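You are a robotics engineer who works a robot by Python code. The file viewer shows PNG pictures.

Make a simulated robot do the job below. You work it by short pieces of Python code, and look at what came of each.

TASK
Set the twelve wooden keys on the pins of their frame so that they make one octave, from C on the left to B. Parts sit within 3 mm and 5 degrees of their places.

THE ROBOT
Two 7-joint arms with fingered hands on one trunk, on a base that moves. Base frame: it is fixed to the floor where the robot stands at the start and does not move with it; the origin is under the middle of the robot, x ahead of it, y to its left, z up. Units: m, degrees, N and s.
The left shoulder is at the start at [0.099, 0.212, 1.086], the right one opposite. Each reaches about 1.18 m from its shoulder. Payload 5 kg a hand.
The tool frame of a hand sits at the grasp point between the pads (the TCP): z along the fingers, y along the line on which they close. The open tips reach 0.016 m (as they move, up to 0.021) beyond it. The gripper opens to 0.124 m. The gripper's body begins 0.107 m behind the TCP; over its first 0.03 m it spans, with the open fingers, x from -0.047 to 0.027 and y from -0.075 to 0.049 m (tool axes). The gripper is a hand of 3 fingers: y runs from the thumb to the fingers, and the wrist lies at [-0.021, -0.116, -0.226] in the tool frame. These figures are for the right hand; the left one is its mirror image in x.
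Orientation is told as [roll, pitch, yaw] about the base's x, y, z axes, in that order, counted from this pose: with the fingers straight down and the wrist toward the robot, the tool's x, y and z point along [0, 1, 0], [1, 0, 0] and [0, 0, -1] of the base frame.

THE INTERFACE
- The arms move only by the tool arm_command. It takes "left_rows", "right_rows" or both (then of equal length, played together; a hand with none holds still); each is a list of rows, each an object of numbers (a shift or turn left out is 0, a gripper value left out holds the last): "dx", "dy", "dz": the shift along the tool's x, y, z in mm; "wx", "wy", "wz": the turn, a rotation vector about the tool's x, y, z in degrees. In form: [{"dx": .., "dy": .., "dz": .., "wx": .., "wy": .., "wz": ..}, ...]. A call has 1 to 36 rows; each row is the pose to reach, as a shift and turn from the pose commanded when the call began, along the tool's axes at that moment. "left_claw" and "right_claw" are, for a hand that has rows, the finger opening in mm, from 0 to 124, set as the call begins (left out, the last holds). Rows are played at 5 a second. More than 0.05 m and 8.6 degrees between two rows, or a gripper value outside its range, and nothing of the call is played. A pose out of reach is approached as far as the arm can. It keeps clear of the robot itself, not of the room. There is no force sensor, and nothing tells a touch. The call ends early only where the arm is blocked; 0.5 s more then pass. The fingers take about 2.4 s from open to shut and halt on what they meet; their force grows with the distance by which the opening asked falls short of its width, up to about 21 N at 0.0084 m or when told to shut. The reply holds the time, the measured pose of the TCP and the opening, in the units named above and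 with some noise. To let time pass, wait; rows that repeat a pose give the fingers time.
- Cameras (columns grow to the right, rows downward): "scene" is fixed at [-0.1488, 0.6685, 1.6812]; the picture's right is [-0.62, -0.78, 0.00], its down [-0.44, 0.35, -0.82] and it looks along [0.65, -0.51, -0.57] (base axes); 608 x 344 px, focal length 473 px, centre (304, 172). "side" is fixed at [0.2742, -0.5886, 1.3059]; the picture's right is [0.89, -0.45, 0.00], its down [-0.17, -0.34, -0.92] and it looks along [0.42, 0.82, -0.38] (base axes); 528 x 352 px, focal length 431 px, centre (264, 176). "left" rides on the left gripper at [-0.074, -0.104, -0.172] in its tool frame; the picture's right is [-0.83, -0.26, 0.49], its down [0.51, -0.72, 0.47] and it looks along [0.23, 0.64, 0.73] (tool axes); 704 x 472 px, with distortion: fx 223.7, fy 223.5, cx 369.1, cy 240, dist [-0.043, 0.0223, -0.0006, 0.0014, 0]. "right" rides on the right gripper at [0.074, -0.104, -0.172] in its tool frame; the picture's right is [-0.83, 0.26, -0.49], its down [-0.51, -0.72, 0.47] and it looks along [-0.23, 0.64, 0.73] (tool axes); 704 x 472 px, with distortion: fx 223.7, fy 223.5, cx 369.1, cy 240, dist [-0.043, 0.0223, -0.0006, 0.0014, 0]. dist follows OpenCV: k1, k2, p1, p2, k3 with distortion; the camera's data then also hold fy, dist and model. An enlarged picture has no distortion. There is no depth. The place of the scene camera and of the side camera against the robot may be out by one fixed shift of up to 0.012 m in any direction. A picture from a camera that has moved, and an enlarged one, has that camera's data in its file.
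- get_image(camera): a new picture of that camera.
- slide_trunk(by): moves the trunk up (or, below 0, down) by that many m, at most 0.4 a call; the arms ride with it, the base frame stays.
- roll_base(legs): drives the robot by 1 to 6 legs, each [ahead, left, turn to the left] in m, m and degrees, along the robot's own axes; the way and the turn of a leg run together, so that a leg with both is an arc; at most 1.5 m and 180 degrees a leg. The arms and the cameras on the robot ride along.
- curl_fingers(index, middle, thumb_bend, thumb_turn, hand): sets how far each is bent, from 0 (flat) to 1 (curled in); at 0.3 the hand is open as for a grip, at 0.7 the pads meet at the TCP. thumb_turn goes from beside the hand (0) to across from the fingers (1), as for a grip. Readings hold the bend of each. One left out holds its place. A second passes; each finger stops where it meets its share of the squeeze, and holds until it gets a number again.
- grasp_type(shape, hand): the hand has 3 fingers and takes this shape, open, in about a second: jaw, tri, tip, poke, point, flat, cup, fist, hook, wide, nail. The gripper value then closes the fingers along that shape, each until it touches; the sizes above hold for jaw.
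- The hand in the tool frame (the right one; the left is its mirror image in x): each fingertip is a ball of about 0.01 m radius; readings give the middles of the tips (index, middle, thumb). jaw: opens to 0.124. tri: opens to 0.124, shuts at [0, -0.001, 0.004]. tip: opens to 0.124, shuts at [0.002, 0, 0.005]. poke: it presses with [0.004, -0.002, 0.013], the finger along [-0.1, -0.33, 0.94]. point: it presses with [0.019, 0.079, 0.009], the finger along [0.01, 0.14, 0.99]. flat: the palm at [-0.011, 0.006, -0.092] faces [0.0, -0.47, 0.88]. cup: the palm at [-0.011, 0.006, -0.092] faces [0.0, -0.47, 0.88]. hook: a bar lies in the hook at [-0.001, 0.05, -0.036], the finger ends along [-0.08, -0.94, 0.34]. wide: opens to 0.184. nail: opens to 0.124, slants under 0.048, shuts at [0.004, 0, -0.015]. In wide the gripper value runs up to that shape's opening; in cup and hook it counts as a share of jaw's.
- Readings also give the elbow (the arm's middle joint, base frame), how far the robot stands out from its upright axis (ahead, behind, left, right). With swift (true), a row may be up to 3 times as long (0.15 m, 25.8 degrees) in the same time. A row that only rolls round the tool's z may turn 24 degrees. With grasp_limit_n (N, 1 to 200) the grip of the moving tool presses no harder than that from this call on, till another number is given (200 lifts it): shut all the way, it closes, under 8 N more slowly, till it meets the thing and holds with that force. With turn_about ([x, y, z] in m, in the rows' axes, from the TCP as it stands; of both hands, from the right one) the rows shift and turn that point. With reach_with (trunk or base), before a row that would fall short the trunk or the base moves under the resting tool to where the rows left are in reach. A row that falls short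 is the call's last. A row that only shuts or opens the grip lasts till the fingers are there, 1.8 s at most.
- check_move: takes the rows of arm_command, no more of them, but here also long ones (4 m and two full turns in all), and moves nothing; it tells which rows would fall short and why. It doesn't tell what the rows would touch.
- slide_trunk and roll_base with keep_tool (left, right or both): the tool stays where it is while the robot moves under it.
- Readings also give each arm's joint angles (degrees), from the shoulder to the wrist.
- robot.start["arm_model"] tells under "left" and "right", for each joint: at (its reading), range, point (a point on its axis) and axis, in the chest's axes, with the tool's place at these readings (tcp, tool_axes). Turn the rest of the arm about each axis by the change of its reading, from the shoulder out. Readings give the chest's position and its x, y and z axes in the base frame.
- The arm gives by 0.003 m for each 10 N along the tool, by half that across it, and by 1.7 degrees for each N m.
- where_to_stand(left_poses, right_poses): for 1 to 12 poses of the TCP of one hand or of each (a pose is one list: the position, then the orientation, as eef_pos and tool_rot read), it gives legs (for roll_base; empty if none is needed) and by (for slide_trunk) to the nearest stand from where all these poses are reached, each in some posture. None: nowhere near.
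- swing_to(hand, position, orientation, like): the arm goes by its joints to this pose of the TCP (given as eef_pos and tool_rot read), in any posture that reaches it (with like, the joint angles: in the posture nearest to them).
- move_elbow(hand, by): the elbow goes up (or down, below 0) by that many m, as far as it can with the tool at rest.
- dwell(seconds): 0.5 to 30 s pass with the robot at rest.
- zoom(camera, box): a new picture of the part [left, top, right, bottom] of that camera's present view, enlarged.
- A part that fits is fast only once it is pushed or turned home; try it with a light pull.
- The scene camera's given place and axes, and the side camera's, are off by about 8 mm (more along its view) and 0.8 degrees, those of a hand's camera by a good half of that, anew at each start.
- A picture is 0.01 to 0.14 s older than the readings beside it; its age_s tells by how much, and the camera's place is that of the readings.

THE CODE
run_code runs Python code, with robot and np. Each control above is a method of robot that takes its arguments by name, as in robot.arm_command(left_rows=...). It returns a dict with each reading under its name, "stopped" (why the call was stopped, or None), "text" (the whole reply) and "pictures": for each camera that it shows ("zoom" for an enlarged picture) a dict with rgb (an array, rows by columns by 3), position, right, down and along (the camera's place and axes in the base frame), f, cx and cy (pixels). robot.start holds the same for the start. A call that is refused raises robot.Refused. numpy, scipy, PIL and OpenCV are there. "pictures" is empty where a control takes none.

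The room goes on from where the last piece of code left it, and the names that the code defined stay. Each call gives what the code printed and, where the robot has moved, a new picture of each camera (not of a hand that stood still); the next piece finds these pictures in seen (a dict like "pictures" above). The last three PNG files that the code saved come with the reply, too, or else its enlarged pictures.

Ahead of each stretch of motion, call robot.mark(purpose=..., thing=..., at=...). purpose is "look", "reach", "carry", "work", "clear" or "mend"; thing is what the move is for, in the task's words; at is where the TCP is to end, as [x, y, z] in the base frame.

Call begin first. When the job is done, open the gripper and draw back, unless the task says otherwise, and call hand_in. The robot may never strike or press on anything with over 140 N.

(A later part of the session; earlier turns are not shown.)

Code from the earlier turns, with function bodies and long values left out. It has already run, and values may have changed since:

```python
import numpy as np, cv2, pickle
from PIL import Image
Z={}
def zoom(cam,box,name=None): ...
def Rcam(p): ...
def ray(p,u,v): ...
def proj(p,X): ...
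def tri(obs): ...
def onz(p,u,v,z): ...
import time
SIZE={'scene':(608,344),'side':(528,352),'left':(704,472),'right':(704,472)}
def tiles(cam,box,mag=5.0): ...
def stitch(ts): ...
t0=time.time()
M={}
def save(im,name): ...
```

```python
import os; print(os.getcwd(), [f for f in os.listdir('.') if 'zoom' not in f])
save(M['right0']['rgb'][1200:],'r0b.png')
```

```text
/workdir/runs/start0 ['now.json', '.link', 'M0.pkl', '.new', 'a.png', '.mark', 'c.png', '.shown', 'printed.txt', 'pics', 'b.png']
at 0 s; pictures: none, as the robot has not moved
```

View /workdir/runs/start0/r0b.png

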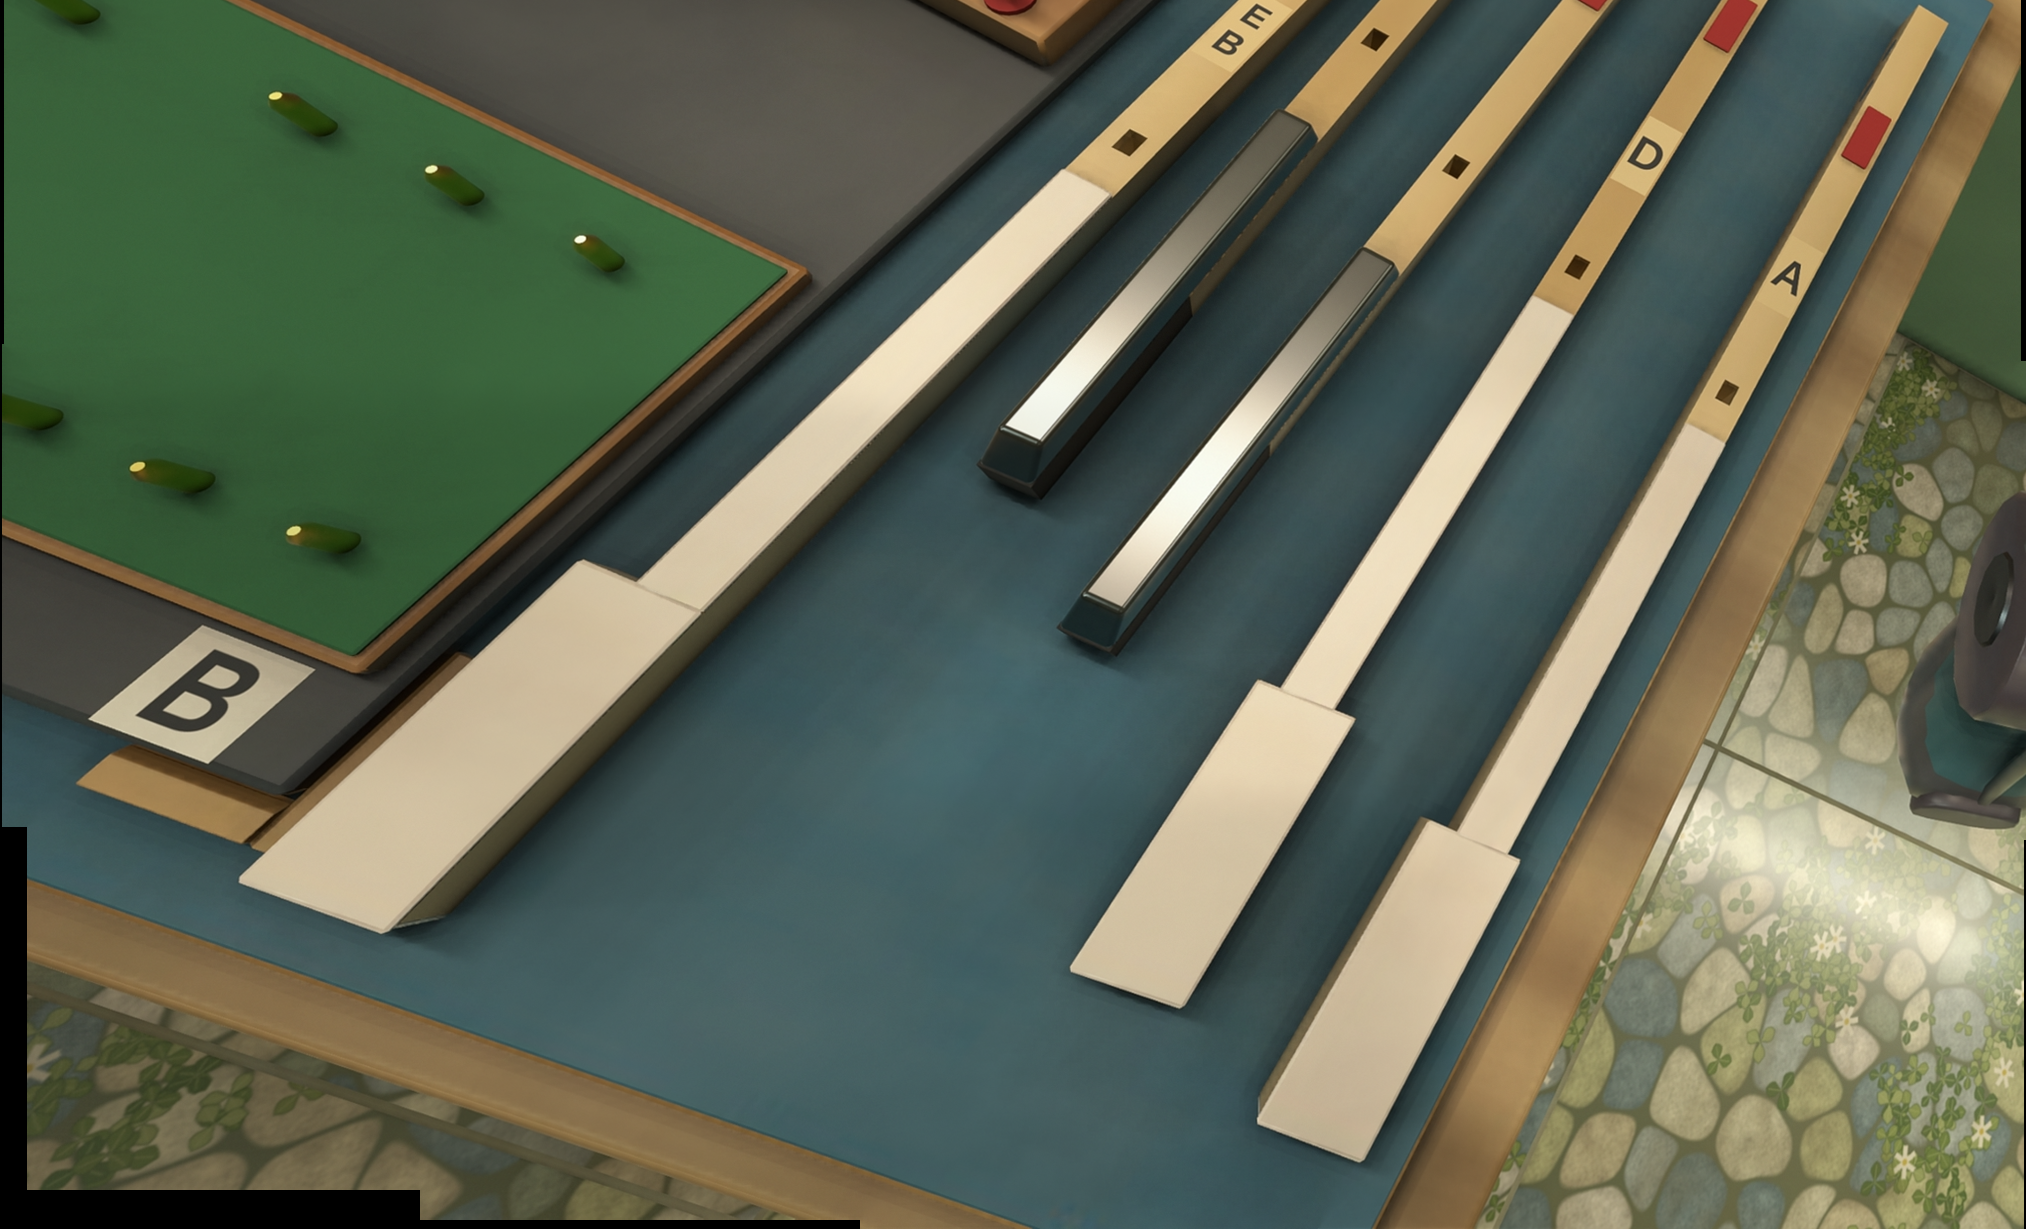

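```python
from scipy.optimize import least_squares
from scipy.spatial.transform import Rotation as Rot
NOTES=['C','Cs','D','Ds','E','F','Fs','G','Gs','A','As','B']
KEYS=['G','K1','EB1','K2','CF1','CF2','K3','EB2','K4','K5','D','A']
def mk(pre,names,pts,s=1): return {pre+n:np.array(p,float)*s for n,p in zip(names,pts) if p is not None}
OBS={}
OBS['scene0']={**mk('b',NOTES,[(559,362),(568,330),(618,338),(625,307),(674,315),(701,305),(705,275),(753,283),(756,255),(803,264),(806,235),(853,243)]),
 **mk('f',NOTES,[(739,563),(689,485),(788,540),(747,459),(836,518),(884,496),(829,423),(930,475),(881,401),(976,454),(932,378),(1021,433)]),
 **mk('h',KEYS,[(125,613),(230,619),(270,552),(355,567),(391,492),(516,504),(518,206),(946,294),(927,223),(1014,215),(1092,195),(1189,170)]),
 **mk('r',KEYS,[None,(307,718),(183,441),(437,660),(491,605),(622,619),(387,253),(840,206),(841,158),(929,150),(980,117),(1079,92)])}
OBS['side0']={**mk('b',NOTES,[(665,159),(725,165),(698,186),(761,192),(734,215),(751,229),(815,234),(787,258),(853,264),(825,289),(893,295),(865,321)]),
 **mk('f',NOTES,[(330,277),(479,262),(351,303),(509,291),(374,330),(398,359),(555,340),(421,389),(587,373),(447,420),(621,409),(474,453)]),
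 **mk('h',KEYS,[(472,79),(439,113),(527,127),(485,157),(594,173),(544,223),(1135,243),(885,489),(1074,494),(1090,566),(1150,643),(1236,754)]),
 **mk('r',KEYS,[None,(282,136),None,(323,183),(387,206),(327,260),(1035,175),(1123,432),(1256,444),(1286,514),(1397,568),None])}
OBS['left0']={**mk('b',NOTES,[(783,953),(795,876),(888,913),(897,835),(999,870),(1053,849),(1055,772),(1163,806),(1164,728),(1279,762),(1278,683),(1401,716)]),
 **mk('f',NOTES,[(1172,1504),(1042,1245),(1288,1475),(1165,1207),(1410,1444),(1537,1413),(1357,1147),(1670,1379),(1490,1107),(1809,1345),(1629,1064),None]),
 **mk('h',KEYS,[(189,1210),(309,1266),(359,1146),(470,1211),(518,1065),(708,1140),(690,496),(1594,748),(1515,550),(1762,534),None,None]),
 **mk('r',KEYS,[(110,973),(405,1523),(258,907),(595,1471),(677,1371),(914,1491),(507,585),(1294,503),(1286,387),(1499,360),(1623,267),None])}
s=2026/1988
OBS['right0']={**mk('b',NOTES,[(244,717),(421,717),(394,800),(559,795),(539,879),(605,915),(751,902),(733,985),(870,969),(856,1053),(984,1033),(974,1118)],s),
 **mk('f',NOTES,[None,None,None,(21,1154),None,None,(270,1271),None,(423,1343),(135,1635),(569,1412),(288,1698)],s),
 **mk('h',KEYS,[None]*6+[(1180,670),(1108,1317),(1349,1216),(1428,1340),(1547,1439),(1694,1562)],s),
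 **mk('r',KEYS,[None]*6+[(963,530),(1349,1076),(1494,1045),(1573,1157),(1698,1198),(1831,1312)],s)}
from scipy import ndimage as ndi
def blob(p,uv,kind,r):
    im=p['rgb'].astype(float); u,v=int(round(uv[0])),int(round(uv[1]))
    x0,y0=max(u-r,0),max(v-r,0); w=im[y0:v+r+1,x0:u+r+1]
    if w.size==0: return None
    if kind=='r': g=(w[...,0]-w[...,1])/(w[...,0]+w[...,1]+1)
    elif kind=='h': g=-w[...,0]
    else: g=w[...,1]+w[...,0]
    g=cv2.GaussianBlur(g,(0,0),0.6)
    cy,cx=v-y0,u-x0
    if cy>=g.shape[0] or cx>=g.shape[1]: return None
    if kind=='t':
        sub=g[max(cy-4,0):cy+5,max(cx-4,0):cx+5]; a,b=np.unravel_index(sub.argmax(),sub.shape); cy,cx=max(cy-4,0)+a,max(cx-4,0)+b
        th=0.65*g[cy,cx]+0.35*np.median(g)
    elif kind=='r': th=0.5*(g[cy,cx]+0.12)
    else: th=0.4*g[cy-1:cy+2,cx-1:cx+2].mean()+0.6*np.percentile(g,25)
    L,n=ndi.label(g>th); l=L[cy,cx]
    if l==0: return None
    m=L==l
    if m[0].any() or m[-1].any() or m[:,0].any() or m[:,-1].any(): return None
    ys,xs=np.nonzero(m); return np.array([xs.mean()+x0,ys.mean()+y0])
for c,o in OBS.items():
    for n,uv in o.items():
        k=n[0]; 
        if k in 'bf' and c[0]=='s': continue
        q=blob(M[c],uv,'t' if k in 'bf' else k,{'r':70,'h':14 if c[0]=='s' else 26}.get(k,14))
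        if q is not None and np.linalg.norm(q-uv)<3: o[n]=q
        else: print('keep',c,n,q)
def corr(p,d):
    # d: shift (camera axes) and rotation vector (camera axes)
    R=Rcam(p); U,_,Vt=np.linalg.svd(R); R=U@Vt
    q=dict(p); q['position']=np.array(p['position'])+R.T@d[:3]; R2=Rot.from_rotvec(d[3:]).as_matrix().T@R
    q['right'],q['down'],q['along']=R2; return q
names=sorted({n for o in OBS.values() for n in o})
P0={n:tri([(M[c],*o[n]) for c,o in OBS.items() if n in o])[0] if sum(n in o for o in OBS.values())>1 else None for n in names}
names=[n for n in names if P0[n] is not None]
cams=list(OBS)
def res(x):
    D=x[:24].reshape(4,6); P=x[24:].reshape(-1,3); out=[]
    for c,d in zip(cams,D):
        idx=[i for i,n in enumerate(names) if n in OBS[c]]
        out.append((proj(corr(M[c],d),P[idx])-np.array([OBS[c][names[i]] for i in idx])).ravel()/0.6)
        sp,sr=(0.006,0.5) if c[0]=='s' else (0.003,0.3)
        out.append(d[:3]/sp); out.append(d[3:]/np.radians(sr))
    hz=P[[i for i,n in enumerate(names) if n[0]=='h'],2]; out.append((hz-hz.mean())/0.0002)
    return np.concatenate(out)
sol=least_squares(res,np.concatenate([np.zeros(24)]+[P0[n] for n in names]),loss='soft_l1',x_scale=0.001)
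D=sol.x[:24].reshape(4,6); P=dict(zip(names,sol.x[24:].reshape(-1,3)))
np.set_printoptions(precision=4,suppress=True,linewidth=160)
print(np.sqrt(np.mean(sol.fun**2))*0.6)
for c,d in zip(cams,D): print(c,d[:3]*1000,np.degrees(d[3:]))
for n in NOTES: print(n,P['b'+n]*1000,P['f'+n]*1000)
for n in KEYS:
    r=P.get('r'+n); print(n,P['h'+n]*1000,None if r is None else (r*1000,np.linalg.norm((r-P['h'+n])[:2])*1000,np.degrees(np.arctan2(*(r-P['h'+n])[1::-1]))))
```

```text
0.2734447721983697
scene0 [ 4.4252  5.7218 -3.017 ] [0.1438 0.2832 0.1858]
side0 [-0.8848 -2.2068 -0.8974] [-0.3223 -0.3358  0.192 ]
left0 [ 2.5301 -1.3551 -7.7633] [-0.0406 -0.5448  0.3345]
right0 [-3.9048 -7.1909  5.3023] [-0.2613  0.3509 -0.0263]
C [691.8358 185.6021 949.1912] [559.2908 188.0673 928.315 ]
Cs [708.8918 170.2316 949.1913] [611.4103 175.6867 928.2925]
D [690.1672 157.0957 949.3802] [557.9368 164.6476 928.4531]
Ds [707.3099 141.9741 949.3452] [609.9046 147.4441 928.5474]
E [688.6248 128.6667 949.3742] [556.6633 141.2227 928.5107]
F [687.8308 115.2371 949.3712] [555.3447 117.7127 928.4391]
Fs [704.9724 100.8703 949.4274] [607.5525 106.3239 928.5065]
G [686.3346  88.4144 949.5116] [553.9635  94.3759 928.4374]
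Gs [703.4943  74.0688 949.3506] [606.0317  79.5434 928.4549]
A [684.828   61.6938 949.3355] [552.6773  70.8343 928.4247]
As [701.9609  47.2445 949.377 ] [604.5201  52.7389 928.4606]
B [683.3065  34.8786 949.4404] [551.3244  47.2364 928.6702]
G [703.1314 385.6525 912.6546] None
K1 [673.6044 354.6633 912.6584] (array([603.7976, 358.6326, 913.5558]), np.float64(69.91950078290309), np.float64(176.74552687539727))
EB1 [699.5615 323.0456 912.6786] (array([786.9185, 318.1058, 913.4443]), np.float64(87.49654338228648), np.float64(-3.236456240459966))
K2 [670.0065 300.4862 912.6669] (array([600.132 , 303.1242, 913.559 ]), np.float64(69.92421247151464), np.float64(177.83789453183098))
CF1 [701.9817 265.2238 912.6683] (array([614.2791, 270.1744, 913.5815]), np.float64(87.84225644023576), np.float64(176.76922037577566))
CF2 [662.4956 228.7596 912.6753] (array([574.8304, 233.9519, 913.5271]), np.float64(87.81889646133875), np.float64(176.6103811145838))
K3 [851.6204 109.1481 912.6506] (array([855.4738, 178.7229, 913.4203]), np.float64(69.68144861445782), np.float64(86.82994956870756))
EB2 [666.3805  -5.5854 912.6418] (array([753.6992, -10.5826, 913.4858]), np.float64(87.46159713899769), np.float64(-3.275446236204352))
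K4 [716.6823 -34.7481 912.6872] (array([786.143 , -36.4062, 913.551 ]), np.float64(69.48049620257183), np.float64(-1.3674138739945991))
K5 [695.338  -71.3849 912.659 ] (array([764.7528, -75.3502, 913.4428]), np.float64(69.5280179415535), np.float64(-3.26943076868673))
D [ 685.2229 -112.4306  912.6679] (array([ 772.7166, -114.4627,  913.4285]), np.float64(87.51729530117066), np.float64(-1.330472365226016))
A [ 672.0923 -164.4002  912.6737] (array([ 759.6193, -169.3505,  913.308 ]), np.float64(87.66686483006336), np.float64(-3.2370146017281343))
at 0 s; pictures: none, as the robot has not moved
```

```python
C0={c:corr(M[c],d) for c,d in zip(cams,D)}
W=['C','D','E','F','G','A','B']; BL=['Cs','Ds','Fs','Gs','As']
dv=P['fC']-P['fB']; yawF=np.arctan2(dv[1],dv[0])-np.pi/2
dv2=P['bC']-P['bB']; print(np.degrees(yawF),np.degrees(np.arctan2(dv2[1],dv2[0]))-90)
def Rz(a): return np.array([[np.cos(a),-np.sin(a),0],[np.sin(a),np.cos(a),0],[0,0,1]])
def toF(X): return (Rz(-yawF)@(np.array(X)-np.array([*P['bC'][:2],0])))*1000
for n in NOTES: print(n,toF(P['b'+n]).round(1),toF(P['f'+n]).round(1))
sc,sd,lf,rt=C0['scene0'],C0['side0'],C0['left0'],C0['right0']
def T(name,*o):
    X,e=tri(o); print(name,(X*1000).round(1),toF(X).round(1),e); return X
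T('washer C',(sc,564,413),(sd,665,229),(lf,784,977))
T('washer B',(sc,854,294),(sd,862,400),(lf,1365,757),(rt,991*s,1169*s))
T('felt front right',(sd,456,535),(rt,355,1200+655),(sc,1066,470))
T('felt front left',(sd,287,313),(lf,1133,1583),(sc,729,627))
T('back felt FL',(sd,922,172),(lf,549,686),(sc,419,294),(rt,783*s,562*s))
T('back felt FR',(sd,1176,348),(lf,1070,441),(sc,735,174),(rt,1352*s,913*s))
T('back felt BR',(sd,1231,337),(lf,1022,400),(sc,712,154),(rt,1398*s,874*s))
T('mat FR',(sd,622,1066),(sc,1481,371))
T('mat BR',(lf,1640,40),(rt,1956*s,1182*s))
T('mat BL',(lf,31,825),(rt,257*s,96*s))
T('A head top FR',(sd,705,935),(rt,1363,1200+1160),(sc,1427,315))
T('A head top FL',(sd,663,880),(rt,1258,1200+1122),(sc,1394,333))
T('A head top BR',(sd,891,875),(rt,1519,1200+860),(sc,1352,264))
T('A head bot FR',(sd,705,1001),(sc,1425,348))
T('A tail top L',(rt,1883*s,1182*s),(lf,1669,93),(sc,1007,54))
T('A tail top R',(rt,1912*s,1199*s),(lf,1720,69),(sc,1024,46))
T('A tail bot L',(lf,1640,137),(sc,1007,84))
T('A ivory end R',(sd,1210,776),(rt,1726,1200+441))
T('K5 tail L',(rt,1648*s,1034*s),(lf,1311,263),(sc,859,110))
T('K5 tail R',(rt,1678*s,1053*s),(lf,1353,243),(sc,877,102),(sd,1437,487))
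T('K5 top front R',(rt,1118,1200+609),(sd,745,618))
T('K5 top front L',(rt,1086,1200+594),(sd,731,604))
T('K5 top back R',(rt,1391,1200+264),(sd,1006,555))
T('K5 shoulder front R',(rt,1110,1200+650),(sd,725,669))
T('EB2 head FR',(rt,384,1200+932),(sd,411,608),(sc,1175,467))
T('EB2 head FL',(rt,240,1200+879),(sd,384,572),(sc,1137,486))
```

```text
-3.2375969945931375 -3.2388760639231577
C [  0.    0.  949.2] [-132.5   -5.   928.3]
Cs [ 17.9 -14.4 949.2] [-79.7 -14.4 928.3]
D [ -0.1 -28.6 949.4] [-132.5  -28.5  928.5]
Ds [ 17.9 -42.7 949.3] [-79.6 -42.7 928.5]
E [  0.  -57.  949.4] [-132.5  -51.9  928.5]
F [ -0.  -70.5 949.4] [-132.4  -75.5  928.4]
Fs [ 17.9 -83.9 949.4] [-79.7 -83.9 928.5]
G [ -0.  -97.3 949.5] [-132.5  -98.9  928.4]
Gs [  17.9 -110.7  949.4] [ -79.7 -110.7  928.5]
A [   0.  -124.1  949.3] [-132.5 -122.4  928.4]
As [  17.9 -137.6  949.4] [ -79.7 -137.6  928.5]
B [  -0.  -151.   949.4] [-132.5 -146.1  928.7]
washer C [692.  185.3 921.2] [  0.2  -0.3 921.2] [0.2, 0.2, 0.1]
washer B [683.4  34.8 921.2] [   0.1 -151.   921.2] [0.2, 0.2, 0.1, 0.3]
felt front right [538.   33.1 910.4] [-144.9 -160.9  910.4] [0.6, 0.3, 0.4]
felt front left [547.3 202.8 910.8] [-145.2    9.   910.8] [0.4, 0.7, 0.5]
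back felt FL [808.1 188.7 920.5] [115.9   9.7 920.5] [0.3, 0.5, 0.3, 0.2]
back felt FR [798.5  18.3 921. ] [ 115.9 -161.   921. ] [0.8, 0.9, 0.2, 0.2]
back felt BR [819.7  16.8 920.8] [ 137.2 -161.3  920.8] [0.1, 0.1, 0.3, 0.2]
mat FR [ 487.7 -174.2  893.1] [-183.5 -370.8  893.1] [0.3, 0.3]
mat BR [ 842.9 -195.2  893.2] [ 172.4 -371.7  893.2] [0.1, 0.1]
mat BL [875.9 395.4 893. ] [171.9 219.8 893. ] [0.4, 0.4]
A head top FR [ 514.  -164.7  913.9] [-157.7 -359.8  913.9] [0.4, 0.8, 0.9]
A head top FL [ 514.6 -143.   913.9] [-158.4 -338.1  913.9] [0.1, 0.4, 0.3]
A head top BR [ 564.2 -167.1  914.3] [-107.5 -359.3  914.3] [0.1, 0.4, 0.4]
A head bot FR [ 514.3 -165.5  894.8] [-157.4 -360.6  894.8] [0.3, 0.3]
A tail top L [ 813.8 -166.8  912. ] [ 141.7 -344.9  912. ] [0.4, 0.1, 0.3]
A tail top R [ 813.  -178.4  912.9] [ 141.5 -356.5  912.9] [0.4, 0.4, 0.3]
A tail bot L [ 814.4 -167.9  892.6] [ 142.4 -346.   892.6] [0.1, 0.1]
A ivory end R [ 660.  -169.6  913.4] [ -11.8 -356.4  913.4] [0.6, 0.6]
K5 tail L [819.  -72.8 912. ] [ 141.6 -250.8  912. ] [0.4, 0.1, 0.4]
K5 tail R [817.9 -83.9 913.2] [ 141.  -261.9  913.2] [0.4, 0.0, 0.5, 0.4]
K5 top front R [580.3 -68.2 926.4] [ -97.1 -259.7  926.4] [0.1, 0.1]
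K5 top front L [580.3 -61.2 927. ] [ -97.4 -252.7  927. ] [0.4, 0.4]
K5 top back R [662.6 -73.5 926.5] [ -14.5 -260.3  926.5] [0.3, 0.3]
K5 shoulder front R [573.6 -70.1 913.1] [-103.6 -262.   913.1] [0.3, 0.3]
EB2 head FR [508.1  -2.  913. ] [-172.9 -197.7  913. ] [0.6, 0.8, 0.4]
EB2 head FL [509.   19.4 913.1] [-173.2 -176.3  913.1] [0.1, 0.5, 0.4]
at 0 s; pictures: none, as the robot has not moved
```

```python
def fromF(u,v,z): return Rz(yawF)@np.array([u,v,z])/1000+np.array([*P['bC'][:2],0])
def ortho(p,c,z,yaw,hu,hv,res):
    # top view: up = along yaw, left = left ; c centre xy (m); half sizes in mm
    us=np.arange(hu,-hu,-res)-res/2; vs=np.arange(hv,-hv,-res)-res/2
    U,V=np.meshgrid(us,vs,indexing='ij')
    X=np.stack([c[0]+(U*np.cos(yaw)-V*np.sin(yaw))/1000,c[1]+(U*np.sin(yaw)+V*np.cos(yaw))/1000,np.full(U.shape,z)],-1)
    q=proj(p,X.reshape(-1,3)).reshape(*U.shape,2).astype(np.float32)
    return cv2.remap(p['rgb'],q[...,0],q[...,1],cv2.INTER_CUBIC)
ims=[ortho(lf,P['hCF2'],0.91267,yawF,12,10,0.05),ortho(lf,P['hK2'],0.91267,yawF,12,10,0.05),ortho(rt,P['hD'],0.91267,yawF+0.033,12,10,0.05),ortho(rt,P['hK5'],0.91267,yawF,12,10,0.05)]
save(np.hstack(ims),'holes.png')
a=stitch(tiles('scene',[325,10,440,115],6)); save(a['rgb'],'hand_scene.png')
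a=stitch(tiles('right',[320,160,480,400],4)); save(a['rgb'],'hand_right.png')
```

```text
at 0 s; pictures: holes.png, hand_scene.png, hand_right.png
```

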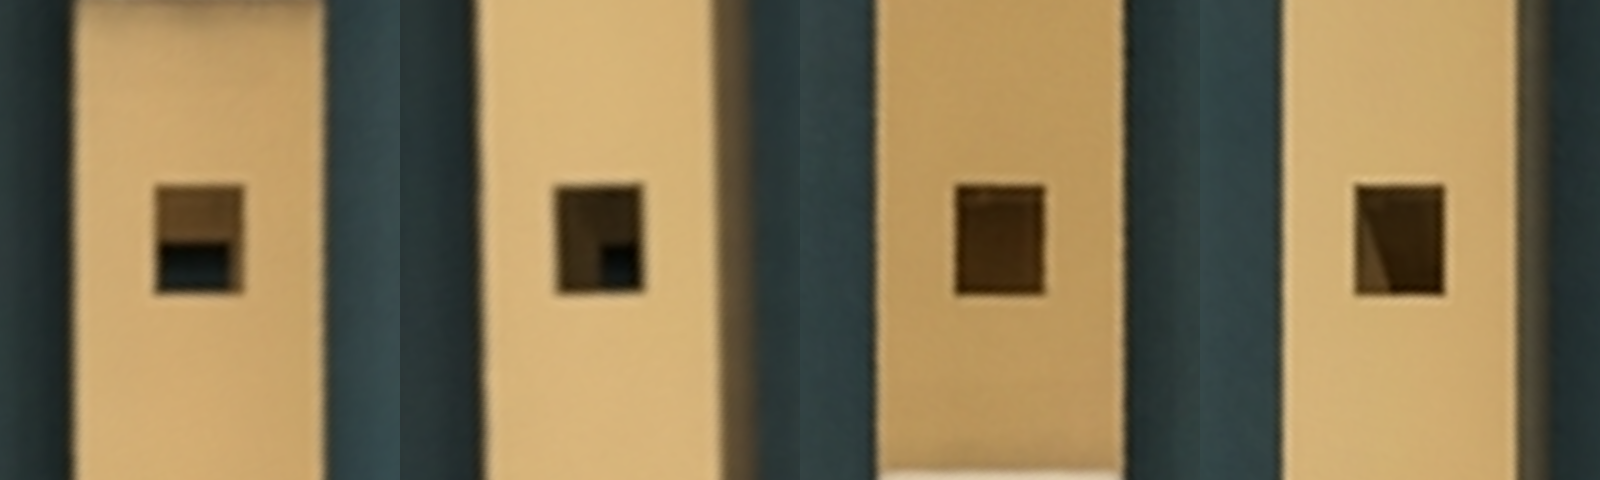

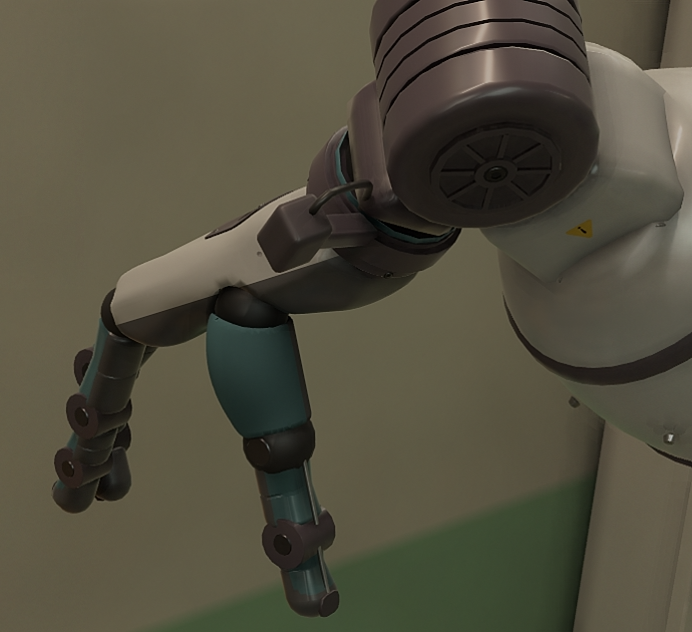

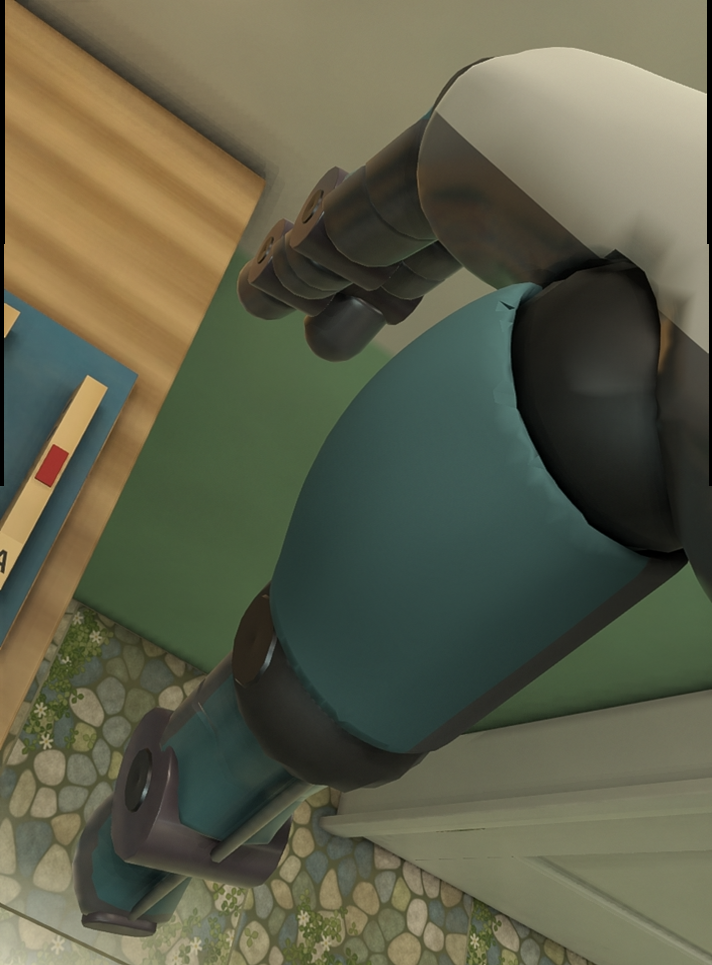

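```python
R0=np.array([[0,1,0],[1,0,0],[0,0,-1.]]).T
def Rof(rpy): return Rot.from_euler('xyz',rpy,degrees=True).as_matrix()@R0
def rpyof(R): return Rot.from_matrix(R@R0.T).as_euler('xyz',degrees=True)
st=robot.start
CMD={h:(np.array(st[h+'_eef_pos']),Rof(st[h+'_tool_rot'])) for h in ['left','right']}
def rows_of(h,poses,base=None):
    p0,Rb=base or CMD[h]; out=[]
    for p,R in poses:
        d=Rb.T@(np.array(p)-p0)*1000; w=Rot.from_matrix(Rb.T@R).as_rotvec(degrees=True)
        out.append(dict(dx=float(d[0]),dy=float(d[1]),dz=float(d[2]),wx=float(w[0]),wy=float(w[1]),wz=float(w[2])))
    return out
def chk(h,poses):
    r=robot.check_move(**{h+'_rows':rows_of(h,poses)}); return r
Y=np.degrees(yawF)
r=chk('right',[([0.72,-0.17,1.0],Rof([0,0,90+Y])),([0.72,-0.17,0.909],Rof([0,0,90+Y])),([0.72,-0.17,1.0],Rof([0,0,90+Y])),([0.74,0.185,1.0],Rof([0,0,90+Y]))])
print(r)
r=chk('left',[([0.65,0.26,1.05],Rof([0,0,90+Y])),([0.65,0.26,0.909],Rof([0,0,90+Y])),([0.65,0.26,1.02],Rof([0,0,90+Y])),([0.69,0.2,1.02],Rof([0,0,Y])),([0.74,0.115,1.0],Rof([0,0,-90+Y])),([0.74,0.115,0.94],Rof([0,0,-90+Y]))])
print(r['text'])
for i in range(4):
    g=robot.get_image(camera='scene'); print({k:v for k,v in g.items() if k not in('pictures',)})
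```

```text
{'stopped': None, 'text': 'right hand would fall short: row 1, 2, 3, 4 (row 1: joint 7 at its end (1 is at the shoulder); short by 0.057 m and 38.0 degrees; another posture of the arm reaches the last pose; with reach_with the robot looks for a place from which the rows are in reach)\nright fingertips at the last pose, as now bent (base frame): [[0.735, 0.257, 0.996], [0.76, 0.257, 0.995], [0.736, 0.114, 0.998]]', 'right hand would fall short': 'row 1, 2, 3, 4 (row 1: joint 7 at its end (1 is at the shoulder); short by 0.057 m and 38.0 degrees; another posture of the arm reaches the last pose; with reach_with the robot looks for a place from which the rows are in reach)', 'right fingertips at the last pose, as now bent (base frame)': [[0.735, 0.257, 0.996], [0.76, 0.257, 0.995], [0.736, 0.114, 0.998]], 'pictures': {}}
every row is in reach
left fingertips at the last pose, as now bent (base frame): [[0.727, 0.044, 0.937], [0.752, 0.043, 0.936], [0.744, 0.187, 0.939]]
{'stopped': None, 'text': 'taken', 'taken': ''}
{'stopped': None, 'text': 'taken', 'taken': ''}
{'stopped': None, 'text': 'taken', 'taken': ''}
{'stopped': None, 'text': 'taken', 'taken': ''}
at 0 s; pictures: scene, side
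```

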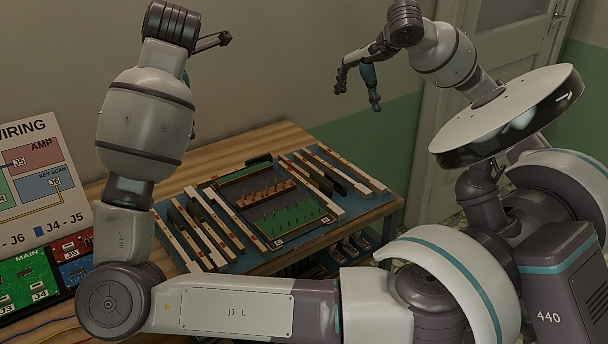

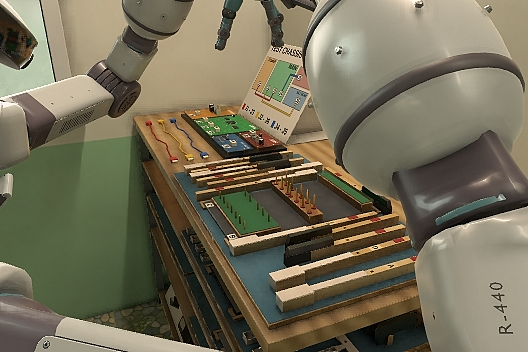

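```python
AM=st['arm_model']
def FK(h,q,cp,cA):
    m=AM[h]; R=np.eye(3); t=np.zeros(3); pts=[]
    for i in range(7):
        a=np.array(m['axis'][i]); a/=np.linalg.norm(a); p=np.array(m['point'][i])
        pts.append(R@p+t)
        Ri=Rot.from_rotvec(a*np.radians(q[i]-m['at'][i])).as_matrix()
        t=t+R@(p-Ri@p); R=R@Ri
    Rc=np.array(cA).T
    return Rc@(R@np.array(m['tcp'])+t)+cp, Rc@R@np.array(m['tool_axes']).T, [Rc@p+cp for p in pts]
cp=np.array(st['chest position']);cA=st['chest axes']
print(FK('left',st['left_joint angles'],cp,cA))
def IK(h,p,R,q0,cp=cp,cA=cA,w=1e-4):
    lo,hi=np.array(AM[h]['range']).T
    def f(q):
        a,B,_=FK(h,q,cp,cA); return np.concatenate([(a-p)*10,Rot.from_matrix(B@R.T).as_rotvec(),w*(q-q0)])
    s=least_squares(f,np.clip(q0,lo+.01,hi-.01),bounds=(lo,hi)); return s.x,np.linalg.norm(s.fun[:6])
q=np.array(st['left_joint angles'])
for p,y in [([0.72,0.1,1.05],-93),([0.72,-0.167,0.91],-93),([0.73,0.06,0.95],-93),([0.65,0.23,1.0],0),([0.615,0.23,0.91],87),([0.65,0.23,1.0],0),([0.74,0.185,0.95],-93),([0.73,0.35,1.0],0),([0.73,0.35,0.92],87),([0.75,0.38,1.0],0),([0.75,0.38,0.91],-93),([0.85,0.05,0.92],-3)]:
    q,e=IK('left',np.array(p),Rof([0,0,y]),q); pts=FK('left',q,cp,cA)[2]
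    print(p,y,q.round(0),round(e,4),'elbow',pts[3].round(3),'wrist',pts[5].round(3))
z1=zoom('scene',[0,100,130,260]); z2=zoom('side',[170,30,330,150])
print('wall',onz(lf,10,455,0.885),onz(lf,780,5,0.885))
```

```text
(array([0.6993, 0.3257, 1.2081]), array([[-0.0006,  1.    , -0.0003],
       [ 1.    ,  0.0006, -0.0009],
       [-0.0009, -0.0003, -1.    ]]), [array([0.0978, 0.1279, 1.0852]), array([0.0978, 0.2117, 1.0852]), array([0.1884, 0.3228, 1.0775]), array([0.4179, 0.5691, 1.0877]), array([0.4891, 0.5139, 1.2024]), array([0.5836, 0.3472, 1.4336]), array([0.6167, 0.3472, 1.3897])])
[0.72, 0.1, 1.05] -93 [ 105.   27.  -30.   95.   94. -108.  -31.] 0.0 elbow [0.513 0.414 0.956] wrist [0.747 0.214 1.276]
[0.72, -0.167, 0.91] -93 [100.   8. -46.  90.  76. -93. -26.] 0.0 elbow [0.536 0.254 0.895] wrist [ 0.747 -0.053  1.136]
[0.73, 0.06, 0.95] -93 [  97.   26.  -34.   97.   88. -102.  -34.] 0.0 elbow [0.497 0.404 0.9  ] wrist [0.757 0.174 1.176]
[0.65, 0.23, 1.0] 0 [  92.   45.  -26.  129.   55. -115.   49.] 0.0001 elbow [0.404 0.541 0.917] wrist [0.534 0.251 1.226]
[0.615, 0.23, 0.91] 87 [ 147.   45. -108.  123.   89. -115.  160.] 0.0001 elbow [0.439 0.527 1.206] wrist [0.588 0.116 1.136]
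[0.65, 0.23, 1.0] 0 [ 154.   65. -102.  129.   74.  -77.   66.] 0.0001 elbow [0.308 0.63  1.188] wrist [0.534 0.251 1.226]
[0.74, 0.185, 0.95] -93 [124.  51. -77.  94. 118. -78. -51.] 0.0001 elbow [0.424 0.564 1.083] wrist [0.767 0.299 1.176]
[0.73, 0.35, 1.0] 0 [126.  70. -72. 115.  72. -80.  44.] 0.0001 elbow [0.294 0.649 1.096] wrist [0.614 0.371 1.226]
[0.73, 0.35, 0.92] 87 [ 141.   52. -102.  107.   74. -115.  135.] 0.0001 elbow [0.41  0.568 1.162] wrist [0.703 0.236 1.146]
[0.75, 0.38, 1.0] 0 [144.  71. -94. 110.  76. -72.  42.] 0.0001 elbow [0.279 0.652 1.142] wrist [0.634 0.401 1.226]
[0.75, 0.38, 0.91] -93 [121.  62. -77.  83. 122. -87. -71.] 0.0001 elbow [0.356 0.616 1.071] wrist [0.777 0.494 1.136]
[0.85, 0.05, 0.92] -3 [116.  33. -69.  99.  52. -87.  57.] 0.0001 elbow [0.514 0.441 1.023] wrist [0.736 0.077 1.146]
wall [1.0834 0.3351 0.885 ] [ 1.0625 -0.0709  0.885 ]
at 0 s; pictures: 094_zoom.png, 095_zoom.png
```

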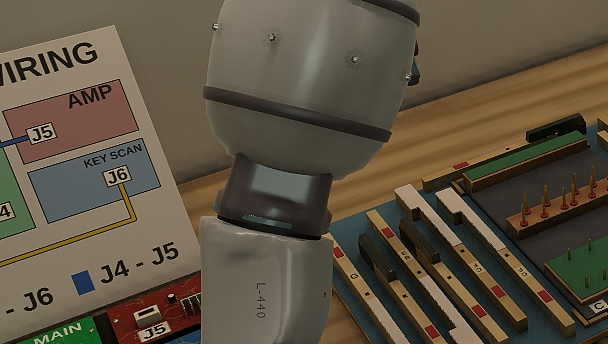

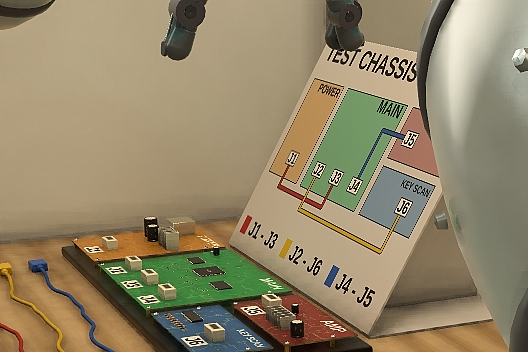

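```python
from scipy.spatial.transform import Slerp
print('sign',tri([(z1,117,177),(z2,403,207)]),tri([(z1,41,133),(z2,411,139)]))
LOG=[]; LAST=dict(st)
def path(h,wps,step=0.04,astep=8.0,blend=0.03,n=None,ease=True):
    # smooth path from the commanded pose through waypoints [(p,R)..]; corners are rounded
    ps=[CMD[h][0]]+[np.array(w[0],float) for w in wps]; Rs=[CMD[h][1]]+[w[1] for w in wps]
    rv=[np.zeros(3)]
    for a,b in zip(Rs[:-1],Rs[1:]):
        w=Rot.from_matrix(Rs[0].T@b).as_rotvec()
        if np.linalg.norm(w)>1e-6:
            alt=w*(1-2*np.pi/np.linalg.norm(w))
            if np.linalg.norm(alt-rv[-1])<np.linalg.norm(w-rv[-1]): w=alt
        rv.append(w)
    k=step/np.radians(astep)
    X=np.hstack([np.array(ps),np.array(rv)*k])
    def L(a,b): return max(np.linalg.norm((b-a)[:3]),np.linalg.norm((b-a)[3:]))
    pts=[X[0]]
    for i in range(1,len(X)-1):
        l0,l1=L(X[i-1],X[i]),L(X[i],X[i+1]); b=min(blend,l0/2,l1/2)
        A=X[i]+(X[i-1]-X[i])*b/max(l0,1e-9); B=X[i]+(X[i+1]-X[i])*b/max(l1,1e-9)
        for t in np.linspace(0,1,12): pts.append((1-t)**2*A+2*t*(1-t)*X[i]+t*t*B)
    pts.append(X[-1]); pts=np.array(pts)
    s=np.concatenate([[0],np.cumsum([L(a,b) for a,b in zip(pts[:-1],pts[1:])])])
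    def prof(n):
        v=np.ones(n)
        if ease and n>=3: v[0]=0.5; v[-1]=0.4
        if ease and n>=6: v[0]=0.35; v[1]=0.7; v[-2]=0.65; v[-1]=0.3
        return v/v.sum()
    if n is None:
        n=1
        while prof(n).max()*s[-1]>step: n+=1
    ss=np.cumsum(prof(n))*s[-1]
    Q=np.stack([np.interp(ss,s,pts[:,j]) for j in range(6)],1)
    return [(q[:3],Rs[0]@Rot.from_rotvec(q[3:]/k).as_matrix()) for q in Q]
def show(r,h='left'):
    print('t',r['time_s'],'stop',r['stopped'],'| pos',r[h+'_eef_pos'],'rot',r[h+'_tool_rot'],'w',r[h+'_gripper_width'])
    print('  err mm',((np.array(r[h+'_eef_pos'])-CMD[h][0])*1000).round(1),'deg',Rot.from_matrix(Rof(r[h+'_tool_rot'])@CMD[h][1].T).as_rotvec(degrees=True).round(2),'elbow',r[h+'_elbow'],'q',r[h+'_joint angles'])
    print('  tips',(np.array(r[h+'_fingertips'])*1000).round(1).tolist(),'chest',r['chest position'],'base',r['robot x, y, heading'])
def go(left=None,right=None,**kw):
    global LAST
    a=dict(kw)
    if left is not None: a['left_rows']=rows_of('left',left)
    if right is not None: a['right_rows']=rows_of('right',right)
    r=robot.arm_command(**a)
    if left is not None: CMD['left']=left[-1]
    if right is not None: CMD['right']=right[-1]
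    LAST=r; LOG.append(({k:v for k,v in r.items() if k!='pictures'},dict(CMD)))
    if r['stopped'] or 'short' in r['text']: print('!!!',r['text'])
    show(r); return r
pl=path('left',[([0.72,0.12,1.10],Rof([0,0,-90+Y]))]); pr=path('right',[([0.66,-0.36,1.16],Rof([0,0,25]))],n=len(pl))
print(len(pl),robot.check_move(left_rows=rows_of('left',pl),right_rows=rows_of('right',pr))['text'])
```

```text
sign (array([0.9752, 0.5604, 1.0048]), [3.6, 3.6]) (array([1.0149, 0.6125, 1.066 ]), [3.6, 3.6])
14 every row is in reach
left fingertips at the last pose, as now bent (base frame): [[0.707, 0.049, 1.097], [0.732, 0.048, 1.096], [0.724, 0.191, 1.099]]
right fingertips at the last pose, as now bent (base frame): [[0.721, -0.321, 1.156], [0.732, -0.343, 1.155], [0.595, -0.39, 1.158]]
at 0 s; pictures: scene, side
```

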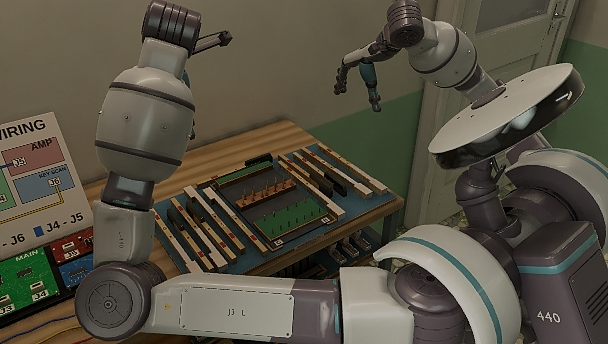

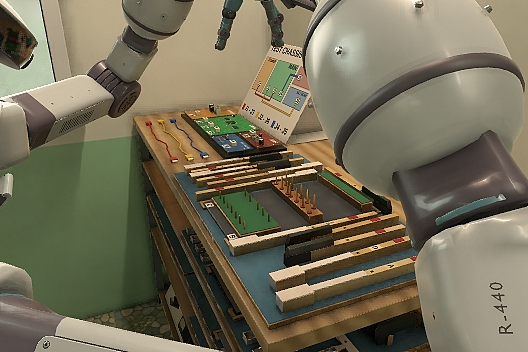

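```python
robot.mark(purpose='reach',thing='wooden key A',at=[0.72,-0.167,0.913])
r=go(left=pl,right=pr,left_claw=28); show(r,'right')
```

```text
t 3.2 stop None | pos [0.7204, 0.1195, 1.0984] rot [0.0, 0.0, -93.1] w 0.0283
  err mm [ 0.4 -0.5 -1.6] deg [0.   0.   0.14] elbow [0.5002, 0.4673, 1.0396] q [115.1, 35.1, -42.4, 92.1, 105.0, -101.3, -32.2]
  tips [[-8.5, 22.8, 5.3], [15.1, 23.4, 4.8], [-0.7, -24.4, 3.8]] chest [0.0819, -0.0001, 1.1026] base [0.0037, 0.0035, 0.2]
t 3.2 stop None | pos [0.6589, -0.3596, 1.1611] rot [0.2, -0.1, 25.0] w 0.1237
  err mm [-1.1  0.4  1.1] deg [ 0.22 -0.01  0.  ] elbow [0.3055, -0.6439, 1.0996] q [121.8, 67.8, -44.9, 109.1, -88.1, 93.8, -164.0]
  tips [[8.9, 70.2, 3.7], [-16.3, 72.1, 5.4], [0.3, -71.8, 2.5]] chest [0.0819, -0.0001, 1.1026] base [0.0037, 0.0035, 0.2]
at 3 s; pictures: scene, right, left, side
```

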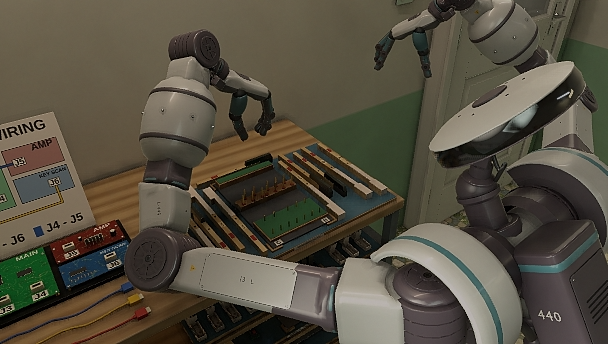

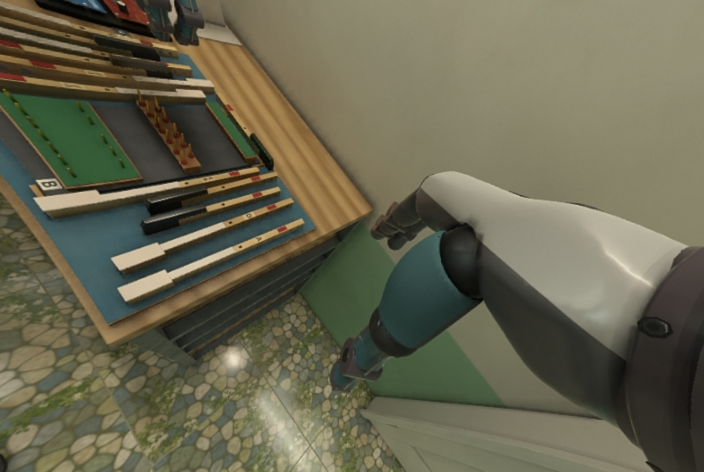

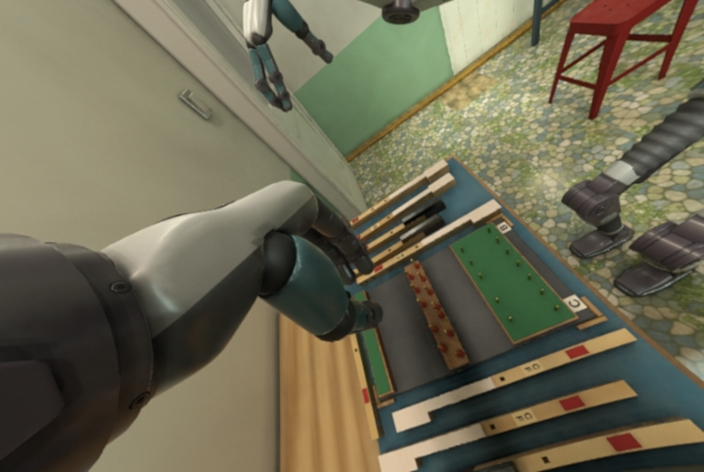

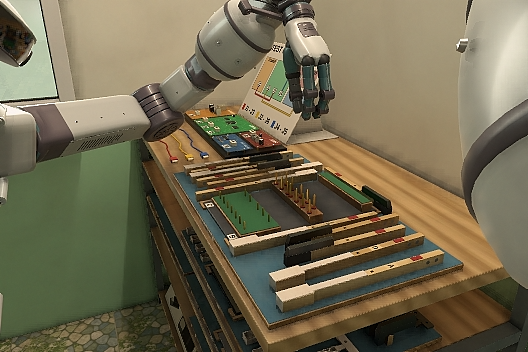

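```python
print(r['text'])
M['left1']=stitch(tiles('left',[345,160,650,455],5)); M['right1']=stitch(tiles('right',[0,60,310,300],5))
M['side1h']=stitch(tiles('side',[270,55,350,125],6)); M['scene1h']=stitch(tiles('scene',[215,85,290,145],6))
READ={'left0':st,'right0':st,'left1':r,'right1':r}
for k in ['left1','right1']: print(k,M[k]['position'],M[k]['rgb'].shape)
save(M['left1']['rgb'],'left1.png'); save(M['side1h']['rgb'],'side1h.png'); save(M['scene1h']['rgb'],'scene1h.png')
```

```text
time_s: 3.2
left_eef_pos: [0.7204, 0.1195, 1.0984]
left_tool_rot: [0.0, 0.0, -93.1]
left_gripper_width: 0.0283
left_shape: jaw
left_bend: [0.61, 0.61, 0.61, 1.0]
left_fingertips: [[-0.0085, 0.0228, 0.0053], [0.0151, 0.0234, 0.0048], [-0.0007, -0.0244, 0.0038]]
left_joint angles: [115.1, 35.1, -42.4, 92.1, 105.0, -101.3, -32.2]
left_elbow: [0.5002, 0.4673, 1.0396]
right_eef_pos: [0.6589, -0.3596, 1.1611]
right_tool_rot: [0.2, -0.1, 25.0]
right_gripper_width: 0.1237
right_shape: jaw
right_bend: [0.3, 0.3, 0.3, 0.97]
right_fingertips: [[0.0089, 0.0702, 0.0037], [-0.0163, 0.0721, 0.0054], [0.0003, -0.0718, 0.0025]]
right_joint angles: [121.8, 67.8, -44.9, 109.1, -88.1, 93.8, -164.0]
right_elbow: [0.3055, -0.6439, 1.0996]
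left joints allow a turn about the tool's z of: [120.0, -220.0]
right joints allow a turn about the tool's z of: [80.0, 0.0]
trunk travel left (down, up): [-0.275, 0.288]
robot x, y, heading: [0.0037, 0.0035, 0.2]
stands out: [0.804, 0.297, 0.564, 0.737]
chest position: [0.0819, -0.0001, 1.1026]
chest axes: [[0.8088, 0.0001, -0.588], [-0.0001, 1.0, 0.0001], [0.588, 0.0, 0.8088]]
left1 [0.6513 0.2277 1.2696] (1476, 1510, 3)
right1 [ 0.5344 -0.3377  1.3335] (1200, 1499, 3)
at 3 s; pictures: left1.png, side1h.png, scene1h.png
```

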